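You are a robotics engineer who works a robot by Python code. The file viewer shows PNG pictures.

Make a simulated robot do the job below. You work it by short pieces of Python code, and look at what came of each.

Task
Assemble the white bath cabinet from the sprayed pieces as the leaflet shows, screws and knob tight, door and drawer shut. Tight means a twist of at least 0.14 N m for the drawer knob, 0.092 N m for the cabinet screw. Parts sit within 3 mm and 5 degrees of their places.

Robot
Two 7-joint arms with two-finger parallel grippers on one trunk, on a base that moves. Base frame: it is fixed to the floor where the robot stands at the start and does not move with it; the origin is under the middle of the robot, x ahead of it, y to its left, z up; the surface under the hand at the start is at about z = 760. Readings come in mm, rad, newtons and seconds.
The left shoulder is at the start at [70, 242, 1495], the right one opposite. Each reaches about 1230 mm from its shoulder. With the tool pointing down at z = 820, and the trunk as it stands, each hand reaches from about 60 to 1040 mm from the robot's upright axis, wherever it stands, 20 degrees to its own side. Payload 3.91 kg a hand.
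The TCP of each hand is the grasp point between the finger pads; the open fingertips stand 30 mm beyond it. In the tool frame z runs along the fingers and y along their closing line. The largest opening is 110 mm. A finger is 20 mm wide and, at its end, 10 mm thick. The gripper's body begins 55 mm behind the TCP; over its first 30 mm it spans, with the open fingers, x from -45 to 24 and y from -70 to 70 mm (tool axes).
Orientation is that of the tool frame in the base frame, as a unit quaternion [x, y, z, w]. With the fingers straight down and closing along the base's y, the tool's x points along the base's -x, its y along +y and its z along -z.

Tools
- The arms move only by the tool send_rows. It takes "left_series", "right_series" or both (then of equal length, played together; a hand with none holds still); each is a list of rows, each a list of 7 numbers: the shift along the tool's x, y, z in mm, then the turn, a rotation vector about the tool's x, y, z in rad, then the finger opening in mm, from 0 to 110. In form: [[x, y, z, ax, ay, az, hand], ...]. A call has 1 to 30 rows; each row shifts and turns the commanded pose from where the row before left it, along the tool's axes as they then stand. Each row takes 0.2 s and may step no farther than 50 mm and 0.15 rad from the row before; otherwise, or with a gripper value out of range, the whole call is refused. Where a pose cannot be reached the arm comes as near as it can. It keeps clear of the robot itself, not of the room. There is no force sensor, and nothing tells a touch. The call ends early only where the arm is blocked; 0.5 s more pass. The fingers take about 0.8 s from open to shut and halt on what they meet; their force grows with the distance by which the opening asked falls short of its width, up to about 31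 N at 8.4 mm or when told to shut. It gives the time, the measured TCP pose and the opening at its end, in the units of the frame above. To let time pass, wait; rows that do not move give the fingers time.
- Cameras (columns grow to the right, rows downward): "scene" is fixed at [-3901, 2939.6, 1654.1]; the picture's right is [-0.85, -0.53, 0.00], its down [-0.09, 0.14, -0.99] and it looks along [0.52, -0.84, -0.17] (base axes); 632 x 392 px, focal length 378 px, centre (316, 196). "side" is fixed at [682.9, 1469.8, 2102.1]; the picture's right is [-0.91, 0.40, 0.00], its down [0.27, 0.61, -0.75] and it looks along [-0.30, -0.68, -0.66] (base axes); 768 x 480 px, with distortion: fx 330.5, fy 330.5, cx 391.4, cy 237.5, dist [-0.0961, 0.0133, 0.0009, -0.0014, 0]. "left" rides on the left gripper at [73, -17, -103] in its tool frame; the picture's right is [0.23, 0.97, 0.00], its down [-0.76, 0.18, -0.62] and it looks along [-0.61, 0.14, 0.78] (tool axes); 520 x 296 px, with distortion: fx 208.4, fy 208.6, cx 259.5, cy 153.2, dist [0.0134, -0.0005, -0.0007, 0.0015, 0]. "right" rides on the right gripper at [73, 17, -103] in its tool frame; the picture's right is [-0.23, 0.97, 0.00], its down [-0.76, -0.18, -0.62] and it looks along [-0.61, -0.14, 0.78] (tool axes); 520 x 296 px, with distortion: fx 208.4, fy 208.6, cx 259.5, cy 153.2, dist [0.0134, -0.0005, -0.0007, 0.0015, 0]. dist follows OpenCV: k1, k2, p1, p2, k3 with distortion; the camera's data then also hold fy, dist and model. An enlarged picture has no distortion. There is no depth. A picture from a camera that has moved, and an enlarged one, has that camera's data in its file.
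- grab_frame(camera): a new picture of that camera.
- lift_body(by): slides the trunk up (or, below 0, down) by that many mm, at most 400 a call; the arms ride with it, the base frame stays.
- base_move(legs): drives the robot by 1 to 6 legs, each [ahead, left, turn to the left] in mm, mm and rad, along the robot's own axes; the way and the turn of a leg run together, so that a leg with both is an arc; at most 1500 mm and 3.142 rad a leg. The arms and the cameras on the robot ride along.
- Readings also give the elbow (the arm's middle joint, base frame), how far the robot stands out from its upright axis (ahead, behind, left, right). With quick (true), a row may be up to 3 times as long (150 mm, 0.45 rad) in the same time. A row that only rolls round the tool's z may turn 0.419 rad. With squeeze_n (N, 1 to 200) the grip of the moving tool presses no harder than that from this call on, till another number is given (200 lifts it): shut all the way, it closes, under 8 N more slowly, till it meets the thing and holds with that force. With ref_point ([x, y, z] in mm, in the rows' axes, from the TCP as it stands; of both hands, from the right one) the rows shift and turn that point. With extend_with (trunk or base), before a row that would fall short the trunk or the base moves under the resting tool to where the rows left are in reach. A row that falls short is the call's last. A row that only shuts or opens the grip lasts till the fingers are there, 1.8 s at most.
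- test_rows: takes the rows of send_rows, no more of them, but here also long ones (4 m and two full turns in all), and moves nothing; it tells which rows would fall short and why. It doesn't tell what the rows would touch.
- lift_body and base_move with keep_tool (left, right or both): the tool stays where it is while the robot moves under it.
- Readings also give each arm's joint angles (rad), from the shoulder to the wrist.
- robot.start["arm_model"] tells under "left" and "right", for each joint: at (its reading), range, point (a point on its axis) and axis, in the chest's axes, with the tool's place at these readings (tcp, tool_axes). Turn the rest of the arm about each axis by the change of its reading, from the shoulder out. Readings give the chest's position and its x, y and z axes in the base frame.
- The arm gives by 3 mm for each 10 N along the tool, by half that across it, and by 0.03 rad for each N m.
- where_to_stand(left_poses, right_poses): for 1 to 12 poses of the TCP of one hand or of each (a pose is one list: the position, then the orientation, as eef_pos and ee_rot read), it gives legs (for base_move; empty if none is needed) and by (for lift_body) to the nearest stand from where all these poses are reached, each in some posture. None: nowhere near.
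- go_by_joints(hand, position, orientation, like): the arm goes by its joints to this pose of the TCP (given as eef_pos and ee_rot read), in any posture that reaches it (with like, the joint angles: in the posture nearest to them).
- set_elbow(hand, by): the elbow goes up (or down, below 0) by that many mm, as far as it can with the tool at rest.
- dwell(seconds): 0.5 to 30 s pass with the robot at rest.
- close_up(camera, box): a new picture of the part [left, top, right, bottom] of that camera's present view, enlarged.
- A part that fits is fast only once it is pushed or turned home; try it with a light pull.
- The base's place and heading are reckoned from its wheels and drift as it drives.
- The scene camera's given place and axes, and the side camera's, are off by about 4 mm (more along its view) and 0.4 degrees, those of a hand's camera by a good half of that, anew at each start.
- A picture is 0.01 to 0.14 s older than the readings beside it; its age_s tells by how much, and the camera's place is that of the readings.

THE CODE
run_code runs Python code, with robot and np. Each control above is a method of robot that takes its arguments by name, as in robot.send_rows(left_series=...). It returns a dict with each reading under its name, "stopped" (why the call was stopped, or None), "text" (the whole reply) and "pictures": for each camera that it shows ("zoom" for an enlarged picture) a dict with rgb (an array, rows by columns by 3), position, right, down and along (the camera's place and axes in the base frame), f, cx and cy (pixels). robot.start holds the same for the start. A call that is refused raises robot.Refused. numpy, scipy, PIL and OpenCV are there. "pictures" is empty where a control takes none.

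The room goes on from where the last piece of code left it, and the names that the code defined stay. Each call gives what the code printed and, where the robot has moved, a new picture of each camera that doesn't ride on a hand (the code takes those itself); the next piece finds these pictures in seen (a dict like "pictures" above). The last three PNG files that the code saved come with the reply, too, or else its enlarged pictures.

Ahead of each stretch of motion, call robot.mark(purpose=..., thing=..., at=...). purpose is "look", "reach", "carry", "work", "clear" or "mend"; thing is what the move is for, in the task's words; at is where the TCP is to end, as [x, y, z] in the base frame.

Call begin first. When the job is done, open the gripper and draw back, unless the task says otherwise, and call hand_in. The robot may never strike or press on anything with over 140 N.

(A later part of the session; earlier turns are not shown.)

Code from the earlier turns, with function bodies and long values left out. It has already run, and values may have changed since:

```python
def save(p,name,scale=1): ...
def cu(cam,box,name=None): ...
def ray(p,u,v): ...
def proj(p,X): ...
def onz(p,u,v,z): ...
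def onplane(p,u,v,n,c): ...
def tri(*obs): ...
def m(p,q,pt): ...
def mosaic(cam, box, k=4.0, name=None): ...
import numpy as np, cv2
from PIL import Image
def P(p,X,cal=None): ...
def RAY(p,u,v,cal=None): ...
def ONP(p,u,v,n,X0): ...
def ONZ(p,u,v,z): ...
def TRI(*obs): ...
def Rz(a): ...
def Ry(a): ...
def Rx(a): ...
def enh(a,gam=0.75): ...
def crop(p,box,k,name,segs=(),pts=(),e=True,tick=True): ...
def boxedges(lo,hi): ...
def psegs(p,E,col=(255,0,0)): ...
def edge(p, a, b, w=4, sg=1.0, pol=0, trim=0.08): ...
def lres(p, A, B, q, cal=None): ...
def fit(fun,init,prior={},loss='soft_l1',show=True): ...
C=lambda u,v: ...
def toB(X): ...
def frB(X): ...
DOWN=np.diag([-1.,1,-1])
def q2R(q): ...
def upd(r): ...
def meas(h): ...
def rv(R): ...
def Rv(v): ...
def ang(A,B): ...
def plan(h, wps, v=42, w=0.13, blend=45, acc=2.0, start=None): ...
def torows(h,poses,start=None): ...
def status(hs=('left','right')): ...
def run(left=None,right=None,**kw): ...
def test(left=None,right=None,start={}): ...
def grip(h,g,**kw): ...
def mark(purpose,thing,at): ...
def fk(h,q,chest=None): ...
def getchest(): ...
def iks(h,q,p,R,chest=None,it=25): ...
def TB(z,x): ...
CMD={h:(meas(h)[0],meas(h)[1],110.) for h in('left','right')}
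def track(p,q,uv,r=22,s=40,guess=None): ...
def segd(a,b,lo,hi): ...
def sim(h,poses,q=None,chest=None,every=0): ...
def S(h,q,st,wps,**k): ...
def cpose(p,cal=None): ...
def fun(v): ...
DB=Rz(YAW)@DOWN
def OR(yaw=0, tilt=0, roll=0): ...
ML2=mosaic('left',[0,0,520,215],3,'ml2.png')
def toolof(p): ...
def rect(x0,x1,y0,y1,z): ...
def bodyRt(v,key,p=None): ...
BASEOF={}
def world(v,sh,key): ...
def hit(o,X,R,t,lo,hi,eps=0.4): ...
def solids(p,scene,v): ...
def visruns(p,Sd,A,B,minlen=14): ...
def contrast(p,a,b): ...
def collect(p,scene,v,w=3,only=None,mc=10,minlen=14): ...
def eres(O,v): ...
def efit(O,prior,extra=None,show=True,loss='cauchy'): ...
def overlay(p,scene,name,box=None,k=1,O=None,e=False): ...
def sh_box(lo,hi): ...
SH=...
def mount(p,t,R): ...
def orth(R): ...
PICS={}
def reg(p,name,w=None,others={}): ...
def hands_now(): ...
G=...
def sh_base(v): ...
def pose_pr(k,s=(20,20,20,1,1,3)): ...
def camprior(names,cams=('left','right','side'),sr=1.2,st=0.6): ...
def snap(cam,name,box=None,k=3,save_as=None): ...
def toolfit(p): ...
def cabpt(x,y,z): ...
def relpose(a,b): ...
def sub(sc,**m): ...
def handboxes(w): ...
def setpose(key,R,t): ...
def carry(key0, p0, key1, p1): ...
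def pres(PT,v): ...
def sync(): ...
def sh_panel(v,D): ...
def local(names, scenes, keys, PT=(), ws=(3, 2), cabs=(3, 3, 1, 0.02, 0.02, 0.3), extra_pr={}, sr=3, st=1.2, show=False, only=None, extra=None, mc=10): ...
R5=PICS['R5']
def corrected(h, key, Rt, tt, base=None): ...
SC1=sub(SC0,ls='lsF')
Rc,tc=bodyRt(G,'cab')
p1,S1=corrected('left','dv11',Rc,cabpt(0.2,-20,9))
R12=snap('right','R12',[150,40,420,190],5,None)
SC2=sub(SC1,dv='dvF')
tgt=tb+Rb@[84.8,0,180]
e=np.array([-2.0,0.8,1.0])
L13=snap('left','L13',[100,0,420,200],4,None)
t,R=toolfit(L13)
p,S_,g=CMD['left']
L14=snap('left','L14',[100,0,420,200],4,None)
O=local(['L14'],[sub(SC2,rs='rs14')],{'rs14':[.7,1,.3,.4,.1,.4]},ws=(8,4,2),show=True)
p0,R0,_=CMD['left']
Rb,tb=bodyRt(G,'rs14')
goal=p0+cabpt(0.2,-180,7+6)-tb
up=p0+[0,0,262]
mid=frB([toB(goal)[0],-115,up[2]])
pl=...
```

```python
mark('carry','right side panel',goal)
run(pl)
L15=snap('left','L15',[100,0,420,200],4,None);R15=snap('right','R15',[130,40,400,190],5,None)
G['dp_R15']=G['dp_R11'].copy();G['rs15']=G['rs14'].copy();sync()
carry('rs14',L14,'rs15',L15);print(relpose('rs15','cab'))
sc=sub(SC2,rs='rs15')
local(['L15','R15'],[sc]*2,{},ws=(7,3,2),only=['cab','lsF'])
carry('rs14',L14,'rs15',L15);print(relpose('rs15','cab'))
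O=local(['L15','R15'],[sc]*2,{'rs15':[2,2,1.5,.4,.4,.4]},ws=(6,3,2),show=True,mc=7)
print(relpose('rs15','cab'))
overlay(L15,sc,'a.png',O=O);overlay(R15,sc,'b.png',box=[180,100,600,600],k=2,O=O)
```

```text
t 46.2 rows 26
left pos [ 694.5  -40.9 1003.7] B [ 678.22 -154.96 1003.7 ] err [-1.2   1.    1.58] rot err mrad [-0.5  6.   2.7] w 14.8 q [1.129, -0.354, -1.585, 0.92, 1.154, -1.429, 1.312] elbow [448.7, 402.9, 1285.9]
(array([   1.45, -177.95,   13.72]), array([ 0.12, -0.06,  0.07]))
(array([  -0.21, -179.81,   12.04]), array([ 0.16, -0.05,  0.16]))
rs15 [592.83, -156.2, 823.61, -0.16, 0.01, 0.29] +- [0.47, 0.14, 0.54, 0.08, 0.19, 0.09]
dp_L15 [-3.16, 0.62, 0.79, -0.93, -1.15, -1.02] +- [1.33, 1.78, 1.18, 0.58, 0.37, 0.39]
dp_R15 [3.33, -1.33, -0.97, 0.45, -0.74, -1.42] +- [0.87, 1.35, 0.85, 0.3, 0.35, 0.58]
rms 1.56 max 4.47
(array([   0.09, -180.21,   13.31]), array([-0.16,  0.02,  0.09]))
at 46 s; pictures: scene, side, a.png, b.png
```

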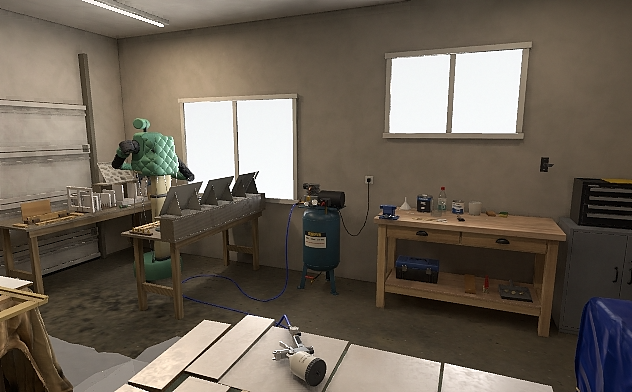

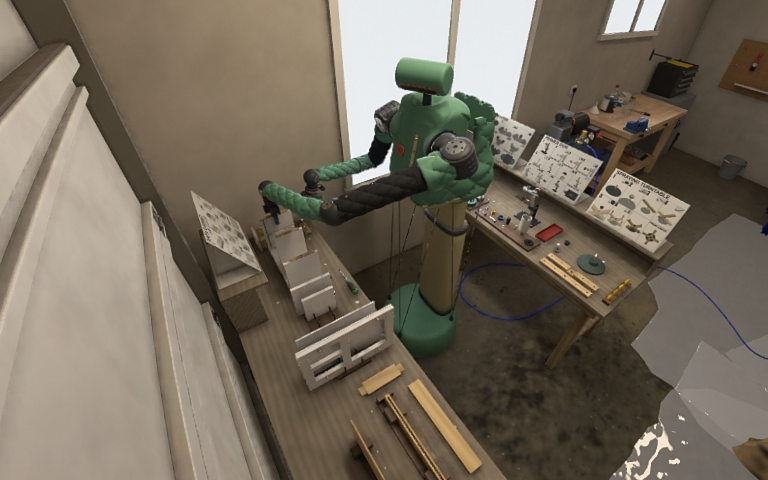

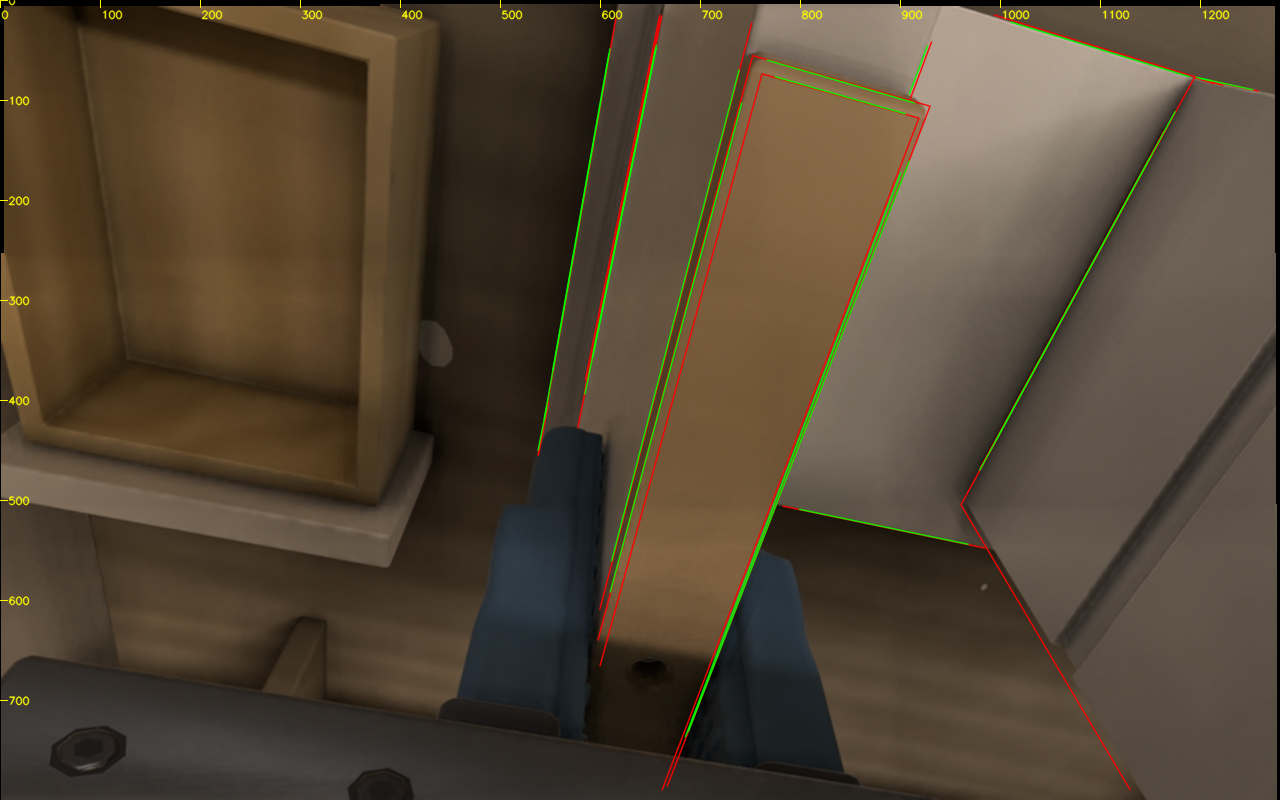

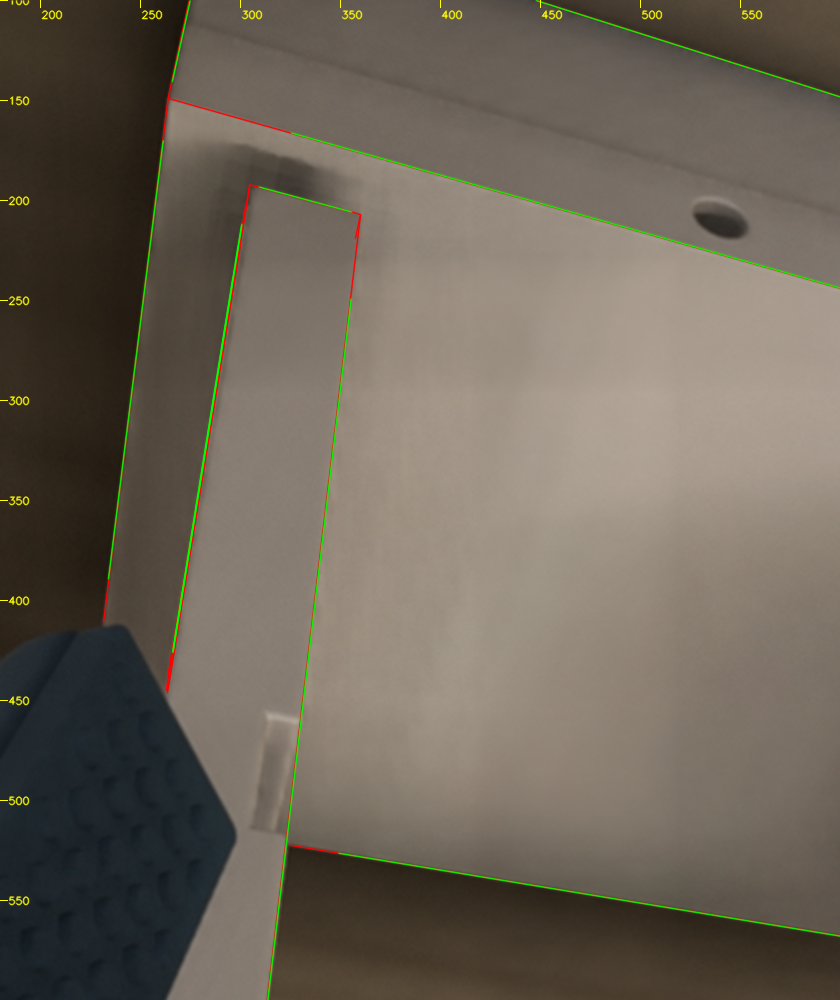

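```python
p,S_,g=CMD['left'];p1=p+frB([0.1,0.1,-4.3])
mark('work','right side panel',p1-[0,0,9])
run(plan('left',[(p1,None,None,5),(p1-[0,0,12.5],None,None,4)],blend=1))
R16=snap('right','R16',[130,40,400,190],5,None)
BASEOF['rsF']='cab';G['rsF']=np.array([0.2,-180,0,0,0,0.]);SC3=sub(SC2,rs='rsF')
G['dp_R16']=G['dp_R15'].copy();sync()
overlay(R16,SC3,'b.png',box=[180,100,800,660],k=1.6)
```

```text
t 47.4 rows 5
left pos [694.7 -40.3 990. ] B [ 678.52 -154.41  990.  ] err [-1.09  1.48  4.68] rot err mrad [-2.8  9.8  4.7] w 14.8 q [1.124, -0.363, -1.602, 0.89, 1.164, -1.407, 1.3] elbow [447.4, 395.3, 1280.4]
at 47 s; pictures: scene, side, b.png
```

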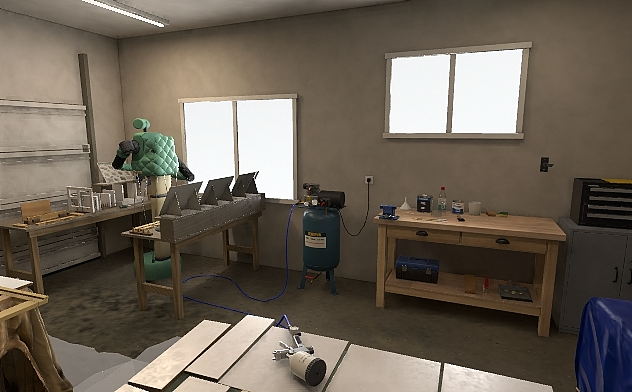

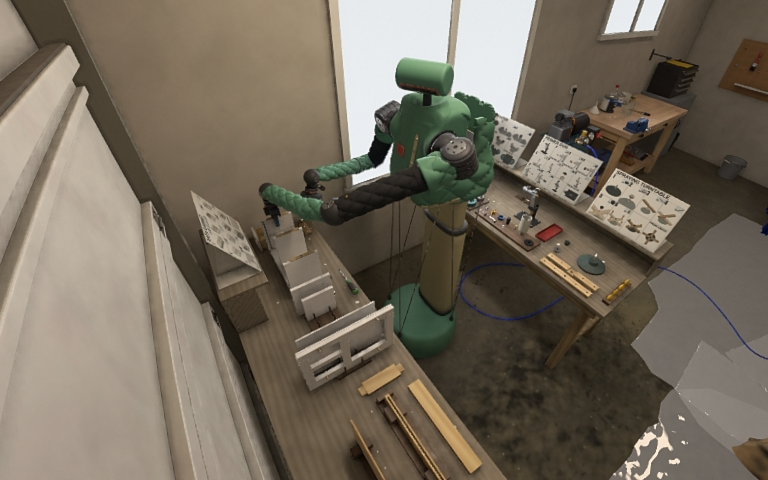

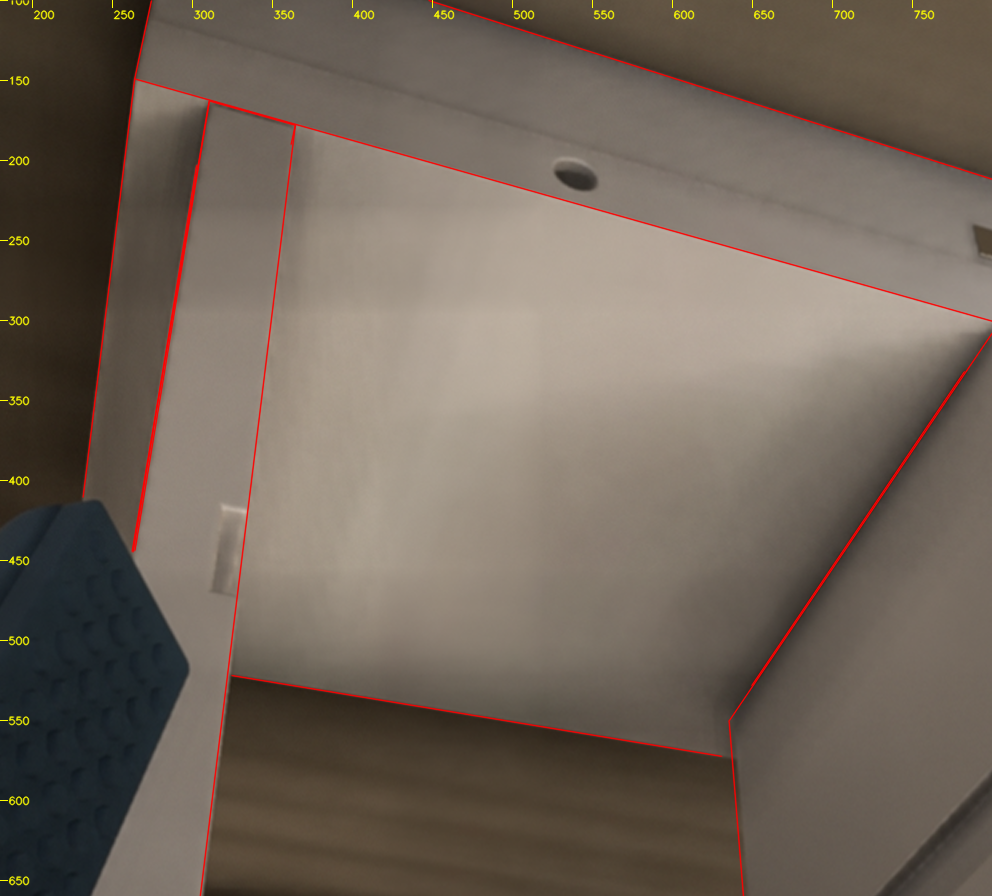

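```python
MS2=reg(mosaic('side',[265,255,415,400],6,'a.png'),'S2',others=hands_now())
def locpt(p,u,v,key,axis,val):
    R,t=bodyRt(G,key);n=R[:,axis];return R.T@(ONP(p,u,v,n,t+n*val)-t)
crop(ML2,[395,385,485,480],5,'b1.png');crop(ML2,[700,440,790,530],5,'b2.png');crop(R16,[290,395,360,490],5,'b3.png');crop(R12,[730,500,800,595],5,'b4.png')
def hcat(fs,name):
    ims=[Image.open(f) if isinstance(f,str) else Image.fromarray(f) for f in fs];W=sum(i.width for i in ims);H=max(i.height for i in ims);o=Image.new('RGB',(W,H));x=0
    for i in ims:o.paste(i,(x,0));x+=i.width
    o.save(name)
hcat(['b1.png','b2.png','b3.png','b4.png'],'b.png')
import os
for f in['b1.png','b2.png','b3.png','b4.png']:os.remove(f)
MC2=reg(mosaic('scene',[60,175,130,222],6,None),'C2');save(MC2,'c.png',3)
```

```text
at 47 s; pictures: a.png, b.png, c.png
```

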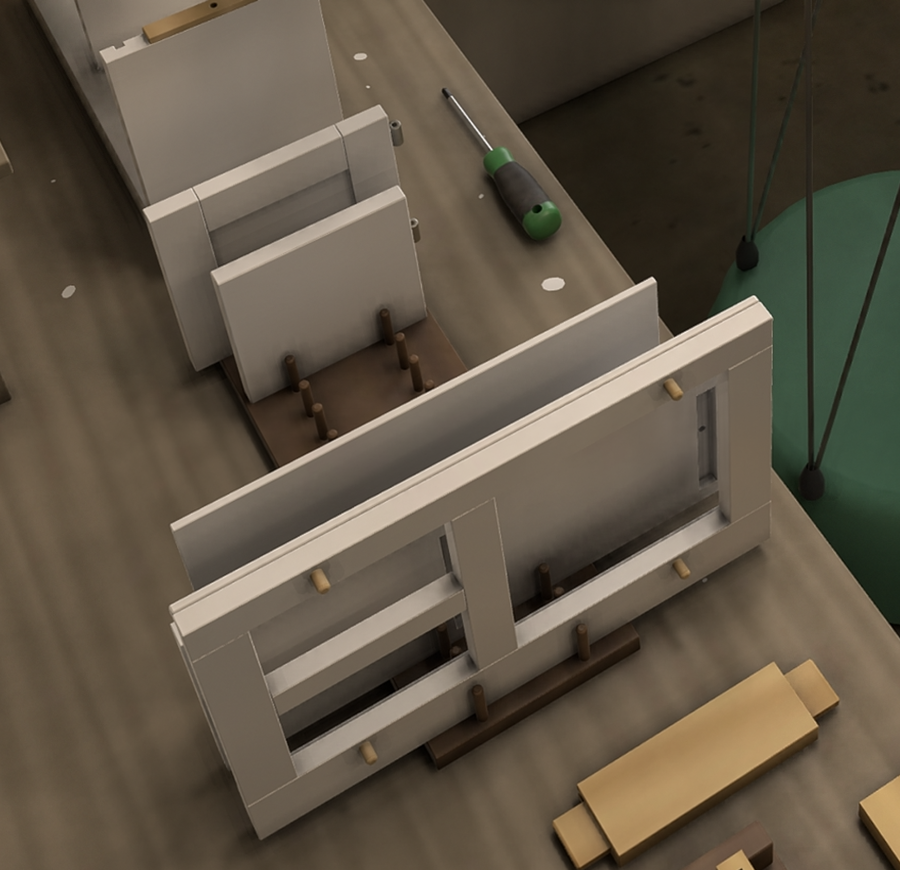

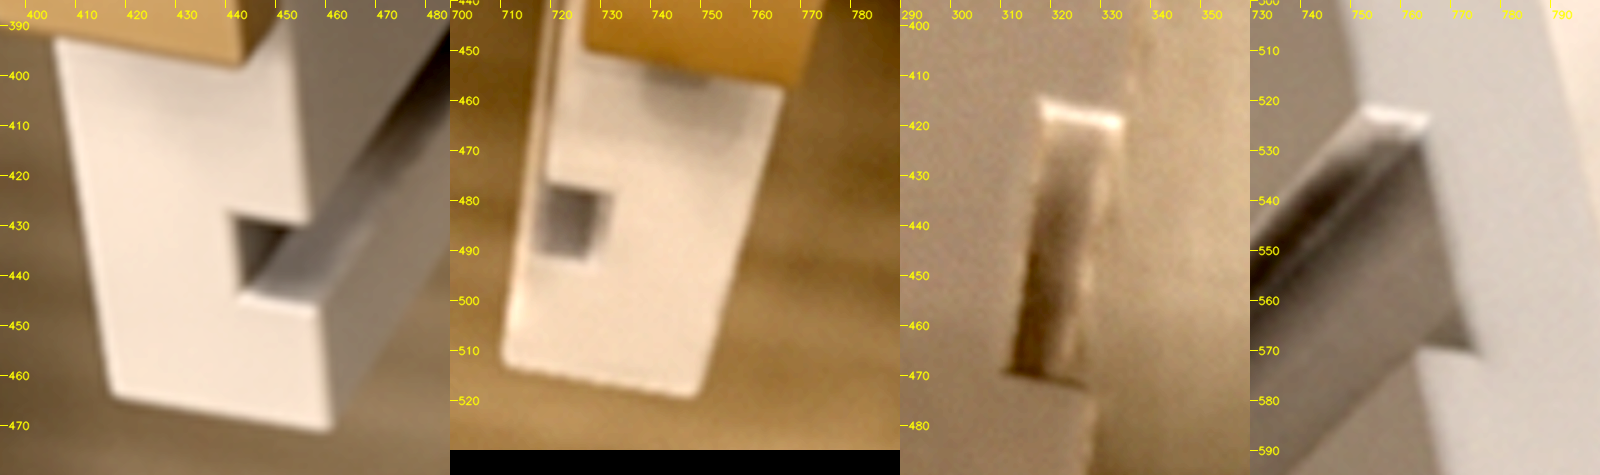

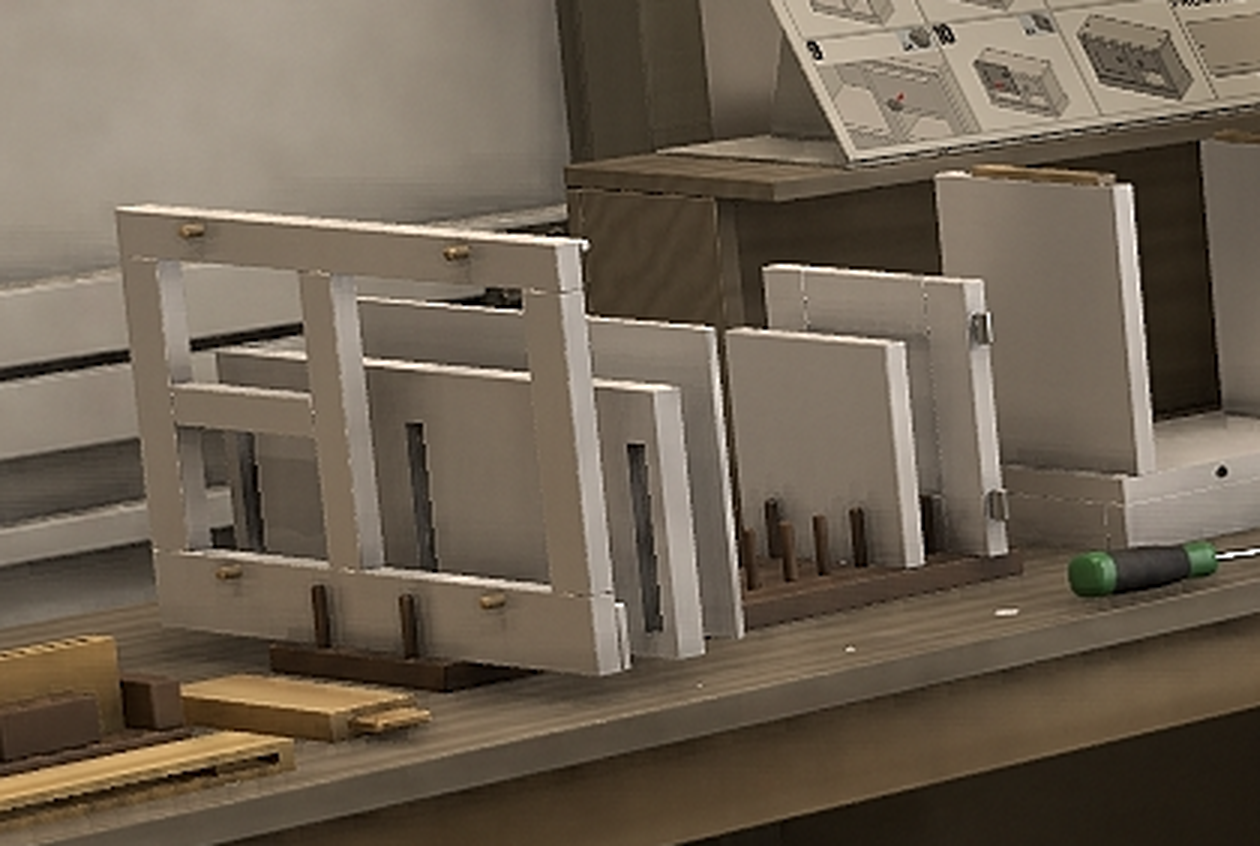

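```python
for uv in[(441,427.5),(456,430),(442.5,443),(458,446),(417.5,464),(461,470.5)]: print('rs top',locpt(ML2,*uv,'rs',2,200))
for uv in[(719,476.5),(731,478.5),(716,491),(728,492.5),(710.5,513),(749,519)]: print('ls top',locpt(ML2,*uv,'ls',2,200))
for uv in[(318,415),(335,418),(310.5,469.5),(327.5,472.5)]: print('rs front',locpt(R16,*uv,'rsF',0,0))
for uv in[(752,520.5),(766,523),(763,569),(776,571.5)]: print('dv front',locpt(R12,*uv,'dvF',0,0))
print('hole',locpt(R16,540,209,'cab',0,0),locpt(R16,526,205,'cab',0,0),locpt(R16,553,213,'cab',0,0))
print('plate',[locpt(R5,*uv,'cab',0,0) for uv in[(689,240),(727,252),(732,268),(692,257)]])
print('screw hole',locpt(ML2,786,303,'ls',2,207),locpt(ML2,393,218,'rs',2,207),locpt(ML2,776,302,'ls',2,207),locpt(ML2,796,305,'ls',2,207))
# scene camera: refit on cabinet and rack
sc=[('base','cab'),('side','lsF'),('door','do'),('shelf','sh'),('back','bk')]
c3=lambda u,v:(MC2,u/3,v/3)
print('frame',toB(TRI((MS2,773,319),c3(556,242))[0]),toB(TRI((MS2,182,635),c3(117,210))[0]),toB(TRI((MS2,771,537),c3(596,675))[0]),toB(TRI((MS2,260,838),c3(160,626))[0]))
print('dowels',[toB(TRI((MS2,*a),c3(*b))[0]) for a,b in[((677,394),(448,254)),((324,585),(183,232)),((685,573),(484,602)),((370,757),(221,573))]])
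print('door',toB(TRI((MS2,388,116),c3(966,281))[0]),G['do'])
print('top hole',[toB(ONP(MS2,*uv,frB([0,1,0]),frB([0,y,0]))) for y in(646,) for uv in[(702,428),(716,386),(696,398),(717,478)]])
for uv in[(1120,5),(1200,5),(1268,5),(985,330),(1075,330)]: print(uv,toB(ONZ(ML2,*uv,945.6)))
```

```text
rs top [151.08   2.56 200.  ]
rs top [151.03   7.37 200.  ]
rs top [157.78   2.4  200.  ]
rs top [157.93   7.45 200.  ]
rs top [169.39  -7.06 200.  ]
rs top [169.05   7.57 200.  ]
ls top [151.15  -7.35 200.  ]
ls top [151.11  -3.01 200.  ]
ls top [158.18  -7.26 200.  ]
ls top [157.91  -2.89 200.  ]
ls top [169.44  -7.48 200.  ]
ls top [169.24   7.17 200.  ]
rs front [ 0.    3.61 91.81]
rs front [ 0.    7.51 91.68]
rs front [ -0.     3.58 108.39]
rs front [  0.     7.34 108.37]
dv front [ 0.   -8.4  91.63]
dv front [-0.   -3.62 91.5 ]
dv front [ -0.    -8.39 108.43]
dv front [ -0.    -4.11 108.47]
hole [  -0.   -119.89   -8.64] [  -0.   -124.38   -8.62] [   0.   -115.68   -8.52]
plate [array([  0.  , -27.87, -31.33]), array([ -0.  , -12.35, -31.1 ]), array([ -0.  , -11.95, -22.69]), array([ -0.  , -28.24, -22.14])]
screw hole [ 78.68  -0.12 207.  ] [ 78.9    0.61 207.  ] [ 79.02  -2.9  207.  ] [ 78.64   2.75 207.  ]
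frame [ 478.9   700.07 1046.02] [ 878.26  699.98 1044.06] [478.64 700.96 778.07] [878.54 700.99 776.78]
dowels [array([ 558.41,  711.29, 1036.66]), array([ 798.2 ,  712.01, 1036.85]), array([558.18, 711.57, 819.52]), array([799.09, 711.51, 819.18])]
door [590.4  332.15 963.13] [591.96 325.13 775.6    0.02  -0.04   0.18]
top hole [array([502.73, 646.  , 867.88]), array([490.31, 646.  , 910.04]), array([506.93, 646.  , 908.68]), array([490.98, 646.  , 792.19])]
(1120, 5) [589.87 606.32 945.6 ]
(1200, 5) [584.95 627.32 945.6 ]
(1268, 5) [580.76 645.16 945.6 ]
(985, 330) [687.09 611.91 945.6 ]
(1075, 330) [679.59 643.85 945.6 ]
at 47 s; pictures: none, as the robot has not moved
```

```python
def sh_side(v,s):
    B,E=sh_panel(v,v['D']);T,H=v['T'],v['H'];g0,g1=v['g0'],v['g1'];y0=s*T/2;y1=s*(T/2-5)
    E=E+[([g0,y0,H],[g0,y1,H]),([g1,y0,H],[g1,y1,H]),([g0,y0,0],[g0,y0,H]),([g1,y0,0],[g1,y0,H])]
    return B,E
G.update(g0=151.15,g1=158.0,tT=18.,frT=18.,frH=268.)
SH['lside']=lambda v:sh_side(v,-1);SH['rside']=lambda v:sh_side(v,1)
def sh_top(v):
    D,W,T=v['D'],v['W'],v['tT'];E=list(boxedges([0,-W/2,0],[D,W/2,T]))
    for y in(-v['ym'],v['yd'],v['ym']): E+=rect(v['m0'],v['m1'],y-v['mw']/2,y+v['mw']/2,0)
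    return [([0,-W/2,0],[D,W/2,T])],E
SH['top']=sh_top
BASEOF['tp']=np.array([[0,-1,0],[0,0,-1],[1,0,0.]])
G['tp']=np.array([679.5,645.5,776,0,0,0.2])
def sh_frame(v):
    # x: 0 at the back face, to the back; y left; z 0 at the cabinet floor
    T=v['frT'];W=v['W'];z0=v['fz0'];z1=v['fz1'];a=v['fa'];b0,b1=v['fb0'],v['fb1'];c0,c1=v['fc0'],v['fc1'];m0,m1=v['fm0'],v['fm1']
    B=[([-T,-W/2,z0],[0,W/2,c0]),([-T,-W/2,c1],[0,W/2,z1]),([-T,a,c0],[0,W/2,c1]),([-T,-W/2,c0],[0,-a,c1]),([-T,b0,c0],[0,b1,c1]),([-T,-a,m0],[0,b0,m1])]
    E=list(boxedges([-T,-W/2,z0],[0,W/2,z1]))+list(boxedges([-T,b1,c0],[0,a,c1]))+list(boxedges([-T,-a,c0],[0,b0,m0]))+list(boxedges([-T,-a,m1],[0,b0,c1]))
    return B,E
SH['frame']=sh_frame;BASEOF['fr']=Rz(90)
G.update(fz0=-49.,fz1=218.,fa=165.,fb0=-38.,fb1=-2.,fc0=0.,fc1=185.,fm0=84.,fm1=108.);G['fr']=np.array([678.6,700.5,827,0,0,0.2])
SC3=[('base','cab'),('lside','lsF'),('div','dvF'),('rside','rsF'),('door','do'),('shelf','sh'),('back','bk'),('top','tp'),('frame','fr')]
overlay(MS2,SC3,'a.png',k=1.4)
p,S_,g=CMD['left']
mark('clear','right side panel',p+[0,0,80])
run([(p+[0,0,2],S_,0),(p+[0,0,2],S_,36)])
Rb,tb=bodyRt(G,'bk');tgt=tb+Rb@[-14,0,G['bkH']-20];e=np.array([-1.0,1.0,0.5])
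p,S_,g=CMD['left']
pl=plan('left',[(p+[0,0,105],None,None,32),(tgt-e+[0,0,140],Rz(0.1)@DB,28),(tgt-e+[0,0,45],None,None,34),(tgt-e,None,None,25)],v=47,blend=[28,55,10,0])
sim('left',pl)
mark('reach','back panel',tgt)
run(pl)
L17=snap('left','L17',[0,0,520,215],3,None)
overlay(L17,SC3,'b.png')
```

```text
t 48.3 rows 2
left pos [695.2 -42.5 989. ] B [ 678.65 -156.66  989.  ] err [-0.59 -0.72  1.68] rot err mrad [-0.8 10.   4.7] w 35.8 q [1.122, -0.363, -1.604, 0.89, 1.162, -1.407, 1.302] elbow [449.3, 394.1, 1279.8]
left end q [ 1.05  0.94 -1.57  1.82  1.16 -1.24  0.95] elbowB [ 366.  945. 1319.] worst 0.0 margin {2: 0.05} near {'frame': 68}
t 54.2 rows 25
left pos [556.6 688.7 954.6] B [662.63 587.39 954.6 ] err [-4.83  1.8   0.48] rot err mrad [-2.3  3.8  0.7] w 28.6 q [1.044, 0.942, -1.574, 1.847, 1.14, -1.248, 0.981] elbow [200.0, 1005.3, 1320.9]
at 54 s; pictures: scene, side, a.png, b.png
```

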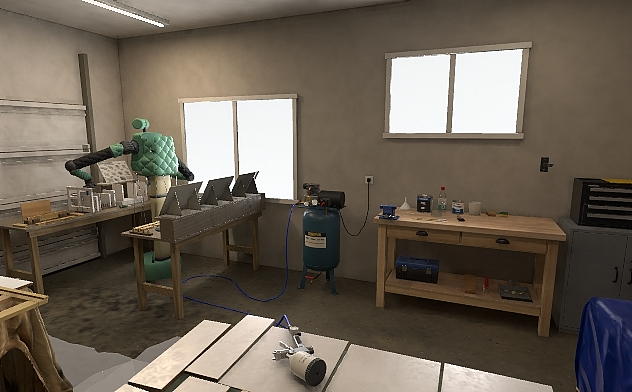

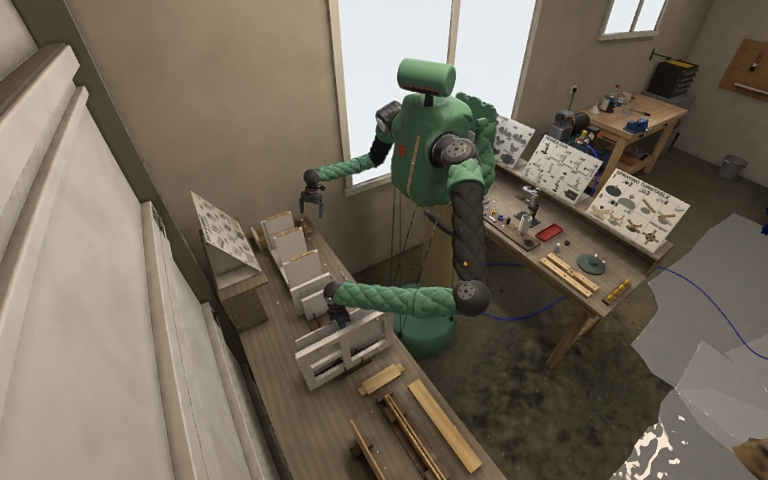

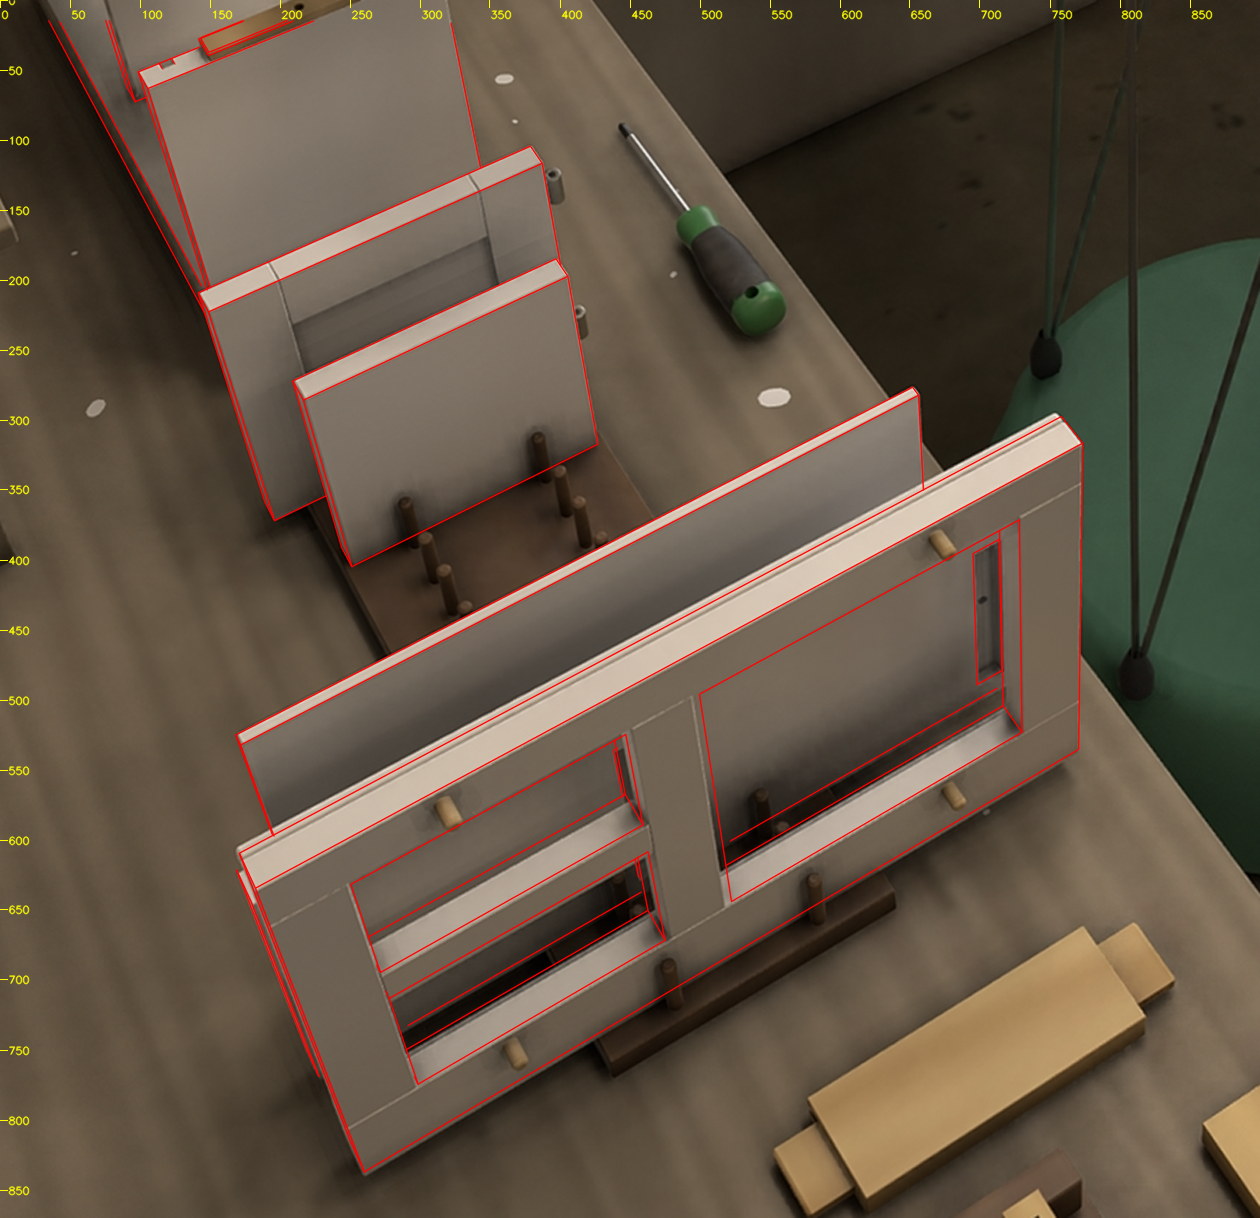

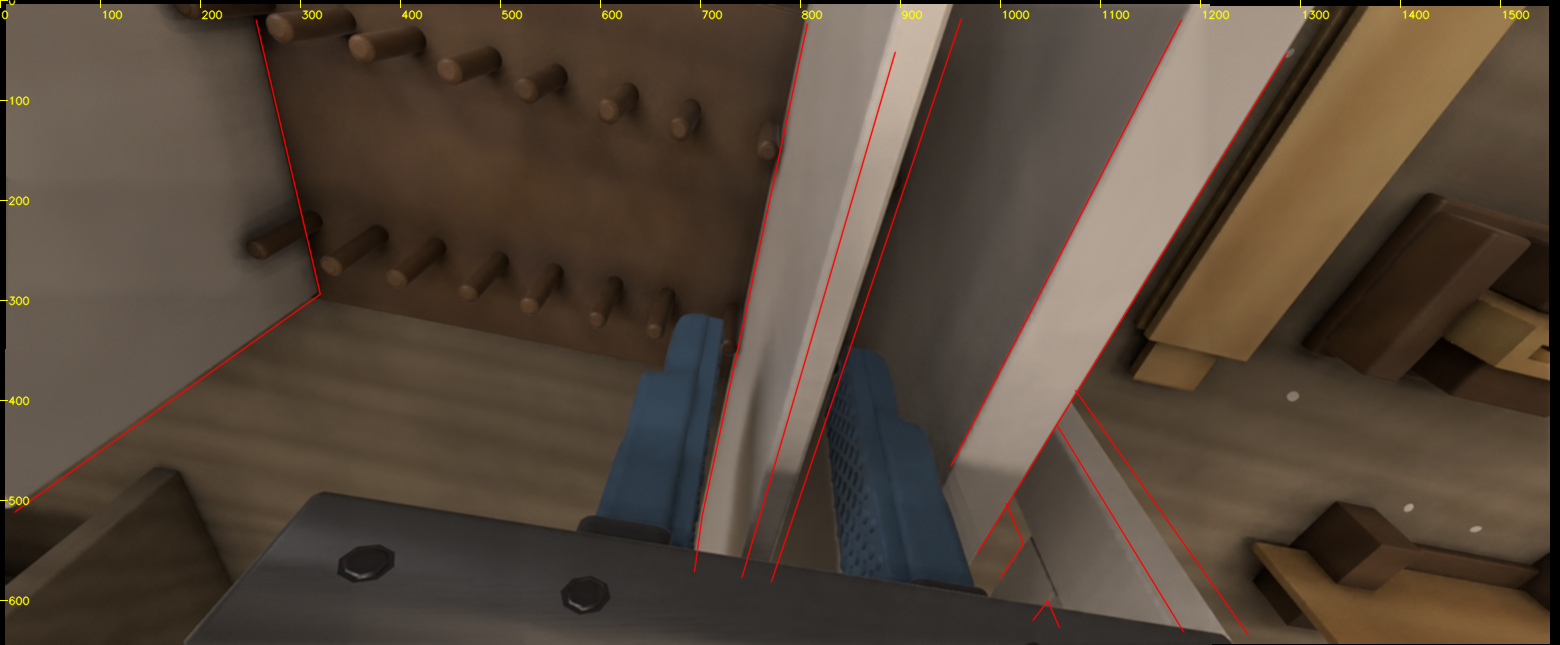

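```python
p,S_,g=CMD['left']
run([(p+frB([0,-1.2,0]),S_,0)])
L18=snap('left','L18',[0,0,520,215],3,None)
MS3=reg(mosaic('side',[265,255,415,400],6,None),'S3',others=hands_now())
G['bk18']=G['bk'].copy();sc=sub(SC3,bk='bk18')
local(['L18'],[sc],{},ws=(8,4),only=['sh','top'])
overlay(L18,sc,'a.png',box=[560,0,1100,620],k=1.6);overlay(MS3,sc,'b.png',box=[130,220,800,680],k=1.6)
```

```text
t 54.9 rows 1
left pos [558.4 687.6 954. ] B [664.23 586.01 954.  ] err [-3.23  1.88 -0.12] rot err mrad [-2.5  5.8  0.7] w 6.0 q [1.044, 0.939, -1.574, 1.845, 1.14, -1.251, 0.983] elbow [199.7, 1003.3, 1317.7]
at 55 s; pictures: scene, side, a.png, b.png
```

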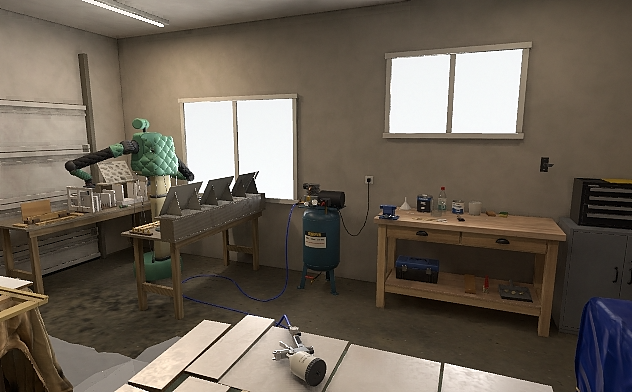

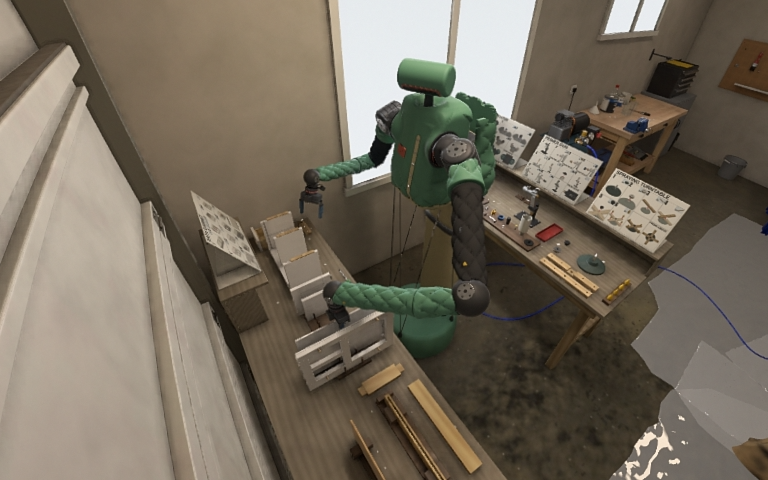

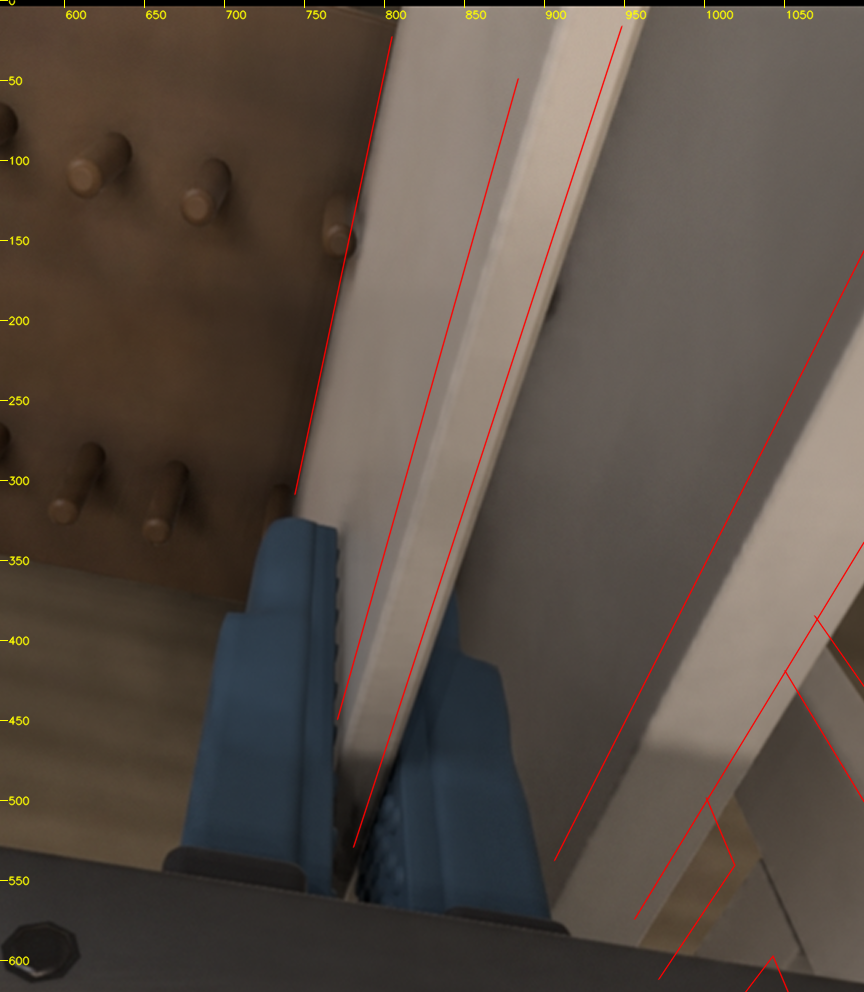

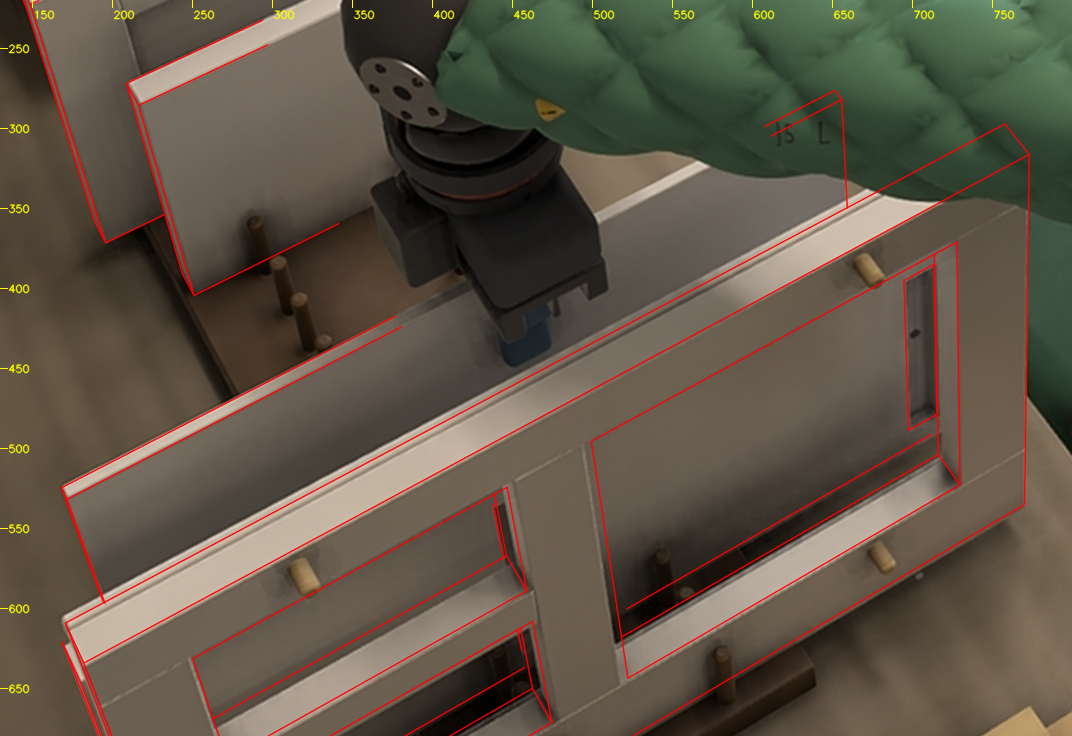

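```python
def inhand(key,p):
    t,R=toolfit(p);Rb,tb=bodyRt(G,key);return R.T@(tb-t),R.T@Rb
for key,n in[('ls4','L4'),('ls5','L5'),('dv10','L10'),('dv11','L11'),('rs14','L14'),('rs15','L15')]:
    a,b=inhand(key,PICS[n]);print(key,a,np.degrees(rv(b@DOWN)),'y at tcp',round(a[1]+(b@[-a[0]*0+a[0],0,a[2]])[1],2))
def medge(p,sh,key,A,B,a,b,w=3,s=0.6):
    # hand-picked edge: body points A,B are seen between pixels a and b
    a2,b2,r=edge(p,a,b,w);return (p,key,A,B,np.array([a2,b2]),s)
def mres(ME,v):
    out=[]
    for p,key,A,B,q,s in ME:
        R,t=bodyRt(v,key);A=A(v) if callable(A) else A;B=B(v) if callable(B) else B
        out.append(lres(p,t+R@np.array(A,float),t+R@np.array(B,float),q,v)/s)
    return out
def edg(p,key,A,B,a,b,w=3,s=0.6):
    a2,b2,r=edge(p,a,b,w);return (p,key,A,B,np.array([a2,b2]),s)
G['dp_L18']=np.zeros(6);sync()
local(['L18'],[sc],{},ws=(5,3),only=['sh'],sr=2,st=0.7);print(G['dp_L18'])
H=G['bkH']
ME=[edg(L18,'bk18',[-100,-3,0],[100,-3,0],(808,15),(746,315),w=4),edg(L18,'bk18',[-100,3,H-1],[100,3,H-1],(964,12),(846,368),w=4),edg(L18,'bk18',[-100,-3,H-1],[100,-3,H-1],(903,15),(776,460),w=4,s=2)]
print([m[4] for m in ME])
efit([],{'bk18':(G['bk'].copy(),[.3,2,.5,.5,.05,.5])},lambda v:mres(ME,v))
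a,b=inhand('bk18',L18);print(a,np.degrees(rv(b@DOWN)),a[1]+(b@[a[0],0,a[2]])[1])
overlay(L18,sc,'a.png',box=[560,0,1100,620],k=1.2)
```

```text
ls4 [ 84.77   0.77 179.7 ] [-0.03 -0.1  -0.13] y at tcp 0.86
ls5 [ 85.63   0.72 179.01] [ 0.01  0.07 -0.04] y at tcp 0.81
dv10 [ 76.85   0.81 179.48] [ 0.03 -0.1  -0.05] y at tcp 0.98
dv11 [ 77.25   0.85 179.15] [-0.02  0.   -0.07] y at tcp 0.87
rs14 [ 84.93   0.93 180.17] [-0.03 -0.35 -0.06] y at tcp 0.91
rs15 [ 84.85   0.51 179.53] [ 0.07 -0.34 -0.03] y at tcp 0.79
[-0.47 -0.98  0.31  0.25 -0.14  0.25]
[array([[803.34,  39.06],
       [749.17, 290.3 ]]), array([[953.34,  40.08],
       [852.34, 338.45]]), array([[896.02,  51.51],
       [786.09, 423.62]])]
bk18 [680.28, 586.75, 776.23, -0.23, 0.0, 0.16] +- [0.3, 0.19, 0.49, 0.06, 0.05, 0.12]
rms 0.19 max 0.49
[-17.69   0.8  178.21] [ 0.09 -0.3   0.02] 1.1015739410906487
at 55 s; pictures: a.png
```

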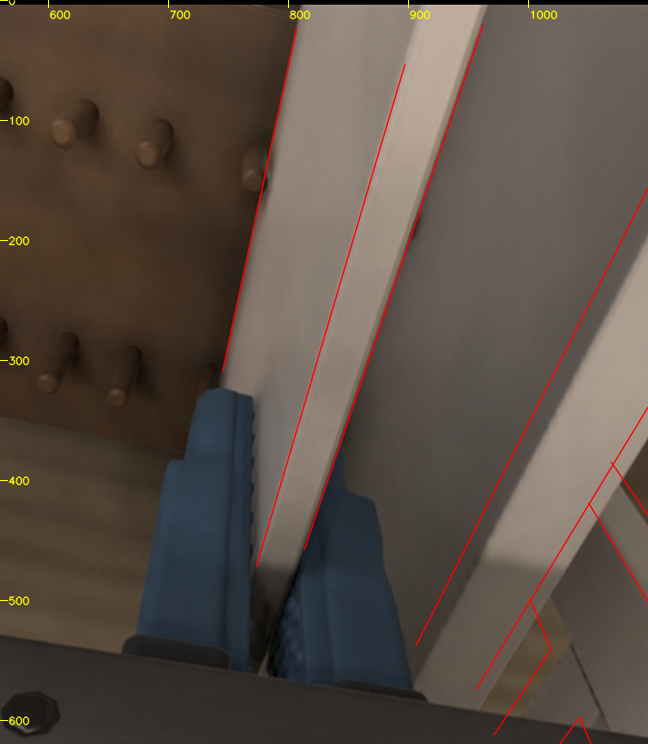

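```python
Rc,tc=bodyRt(G,'cab');BASEOF['bkF']='cab';G['bkF']=np.array([154.7,0,0,0,0,-90.])
p0,R0,_=CMD['left'];Rb,tb=bodyRt(G,'bk18');pm,Rm=toolfit(L18)
Rt=Rc@Rz(-90);D=Rt@Rb.T
goal=cabpt(154.7,0,207)+D@(pm-tb)+np.array([1.0,-1.5,-0.5]);Rg=D@R0
print(toB(goal),np.degrees(rv(Rg@OR(-90).T)))
z=goal[2]+20
pl=plan('left',[(p0+[0,0,50],None,None,25),([p0[0],p0[1],z],None,None),(frB([662,290,z]),OR(-58),None),([goal[0],goal[1],z],Rg,None),(goal,None,None,15)],v=44,w=0.12,blend=[10,35,90,14,0])
pr=[CMD['right']]*10+plan('right',[(frB([520,24,1120]),OR(0,45),110)],v=25)
sim('left',pl);sim('right',pr);print(len(pl),len(pr));test(pl,pr)
for p,R,g in pl:
    Dk=R@R0.T;print(toB(p).round(),toB(p+Dk@(tb+Rb@[177,0,0]-pm)).round(),toB(p+Dk@(tb+Rb@[-177,0,0]-pm)).round())
```

```text
[ 746.37   39.65 1195.11] [ 0.04 -0.23  0.13]
left end q [ 1.4   0.03 -1.54  1.37  1.4  -1.56 -0.23] elbowB [ 596.  517. 1398.] worst 0.1 margin {} near {'frame': 77}
right end q [-0.2   0.3  -0.06  2.5   0.12 -1.49  0.27] elbowB [  -6. -105.  971.] worst 0.1 margin {4: 0.01} near {'wall': 40}
23 20
test 23 every row is in reach
[667. 584. 965.] [861. 585. 786.] [507. 584. 786.]
[667. 584. 989.] [861. 585. 811.] [507. 584. 811.]
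[ 667.  584. 1020.] [861. 585. 842.] [507. 584. 842.]
[ 667.  584. 1063.] [861. 585. 885.] [507. 584. 885.]
[ 667.  584. 1106.] [861. 585. 928.] [507. 584. 928.]
[ 667.  584. 1149.] [861. 585. 971.] [507. 584. 971.]
[ 667.  582. 1192.] [ 861.  582. 1014.] [ 507.  583. 1014.]
[ 667.  553. 1215.] [ 859.  534. 1037.] [ 507.  570. 1037.]
[ 666.  519. 1215.] [ 855.  478. 1037.] [ 510.  555. 1037.]
[ 665.  485. 1215.] [ 848.  422. 1037.] [ 514.  539. 1037.]
[ 665.  451. 1215.] [ 839.  367. 1037.] [ 521.  522. 1037.]
[ 664.  417. 1215.] [ 827.  313. 1037.] [ 530.  504. 1037.]
[ 664.  383. 1215.] [ 813.  260. 1037.] [ 540.  485. 1037.]
[ 664.  348. 1215.] [ 798.  208. 1037.] [ 553.  464. 1037.]
[ 667.  310. 1215.] [ 784.  156. 1037.] [ 571.  438. 1037.]
[ 674.  269. 1215.] [ 772.  102. 1037.] [ 593.  408. 1037.]
[ 684.  227. 1215.] [ 764.   50. 1037.] [ 619.  373. 1037.]
[ 697.  186. 1215.] [ 760.    3. 1037.] [ 646.  338. 1037.]
[ 711.  145. 1215.] [ 757.  -43. 1037.] [ 674.  301. 1037.]
[ 725.  104. 1215.] [ 754.  -87. 1037.] [ 702.  263. 1037.]
[ 738.   64. 1215.] [ 750. -130. 1037.] [ 730.  224. 1037.]
[ 746.   40. 1205.] [ 748. -154. 1027.] [ 747.  200. 1027.]
[ 746.   40. 1195.] [ 748. -154. 1017.] [ 747.  200. 1017.]
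at 55 s; pictures: scene, side
```

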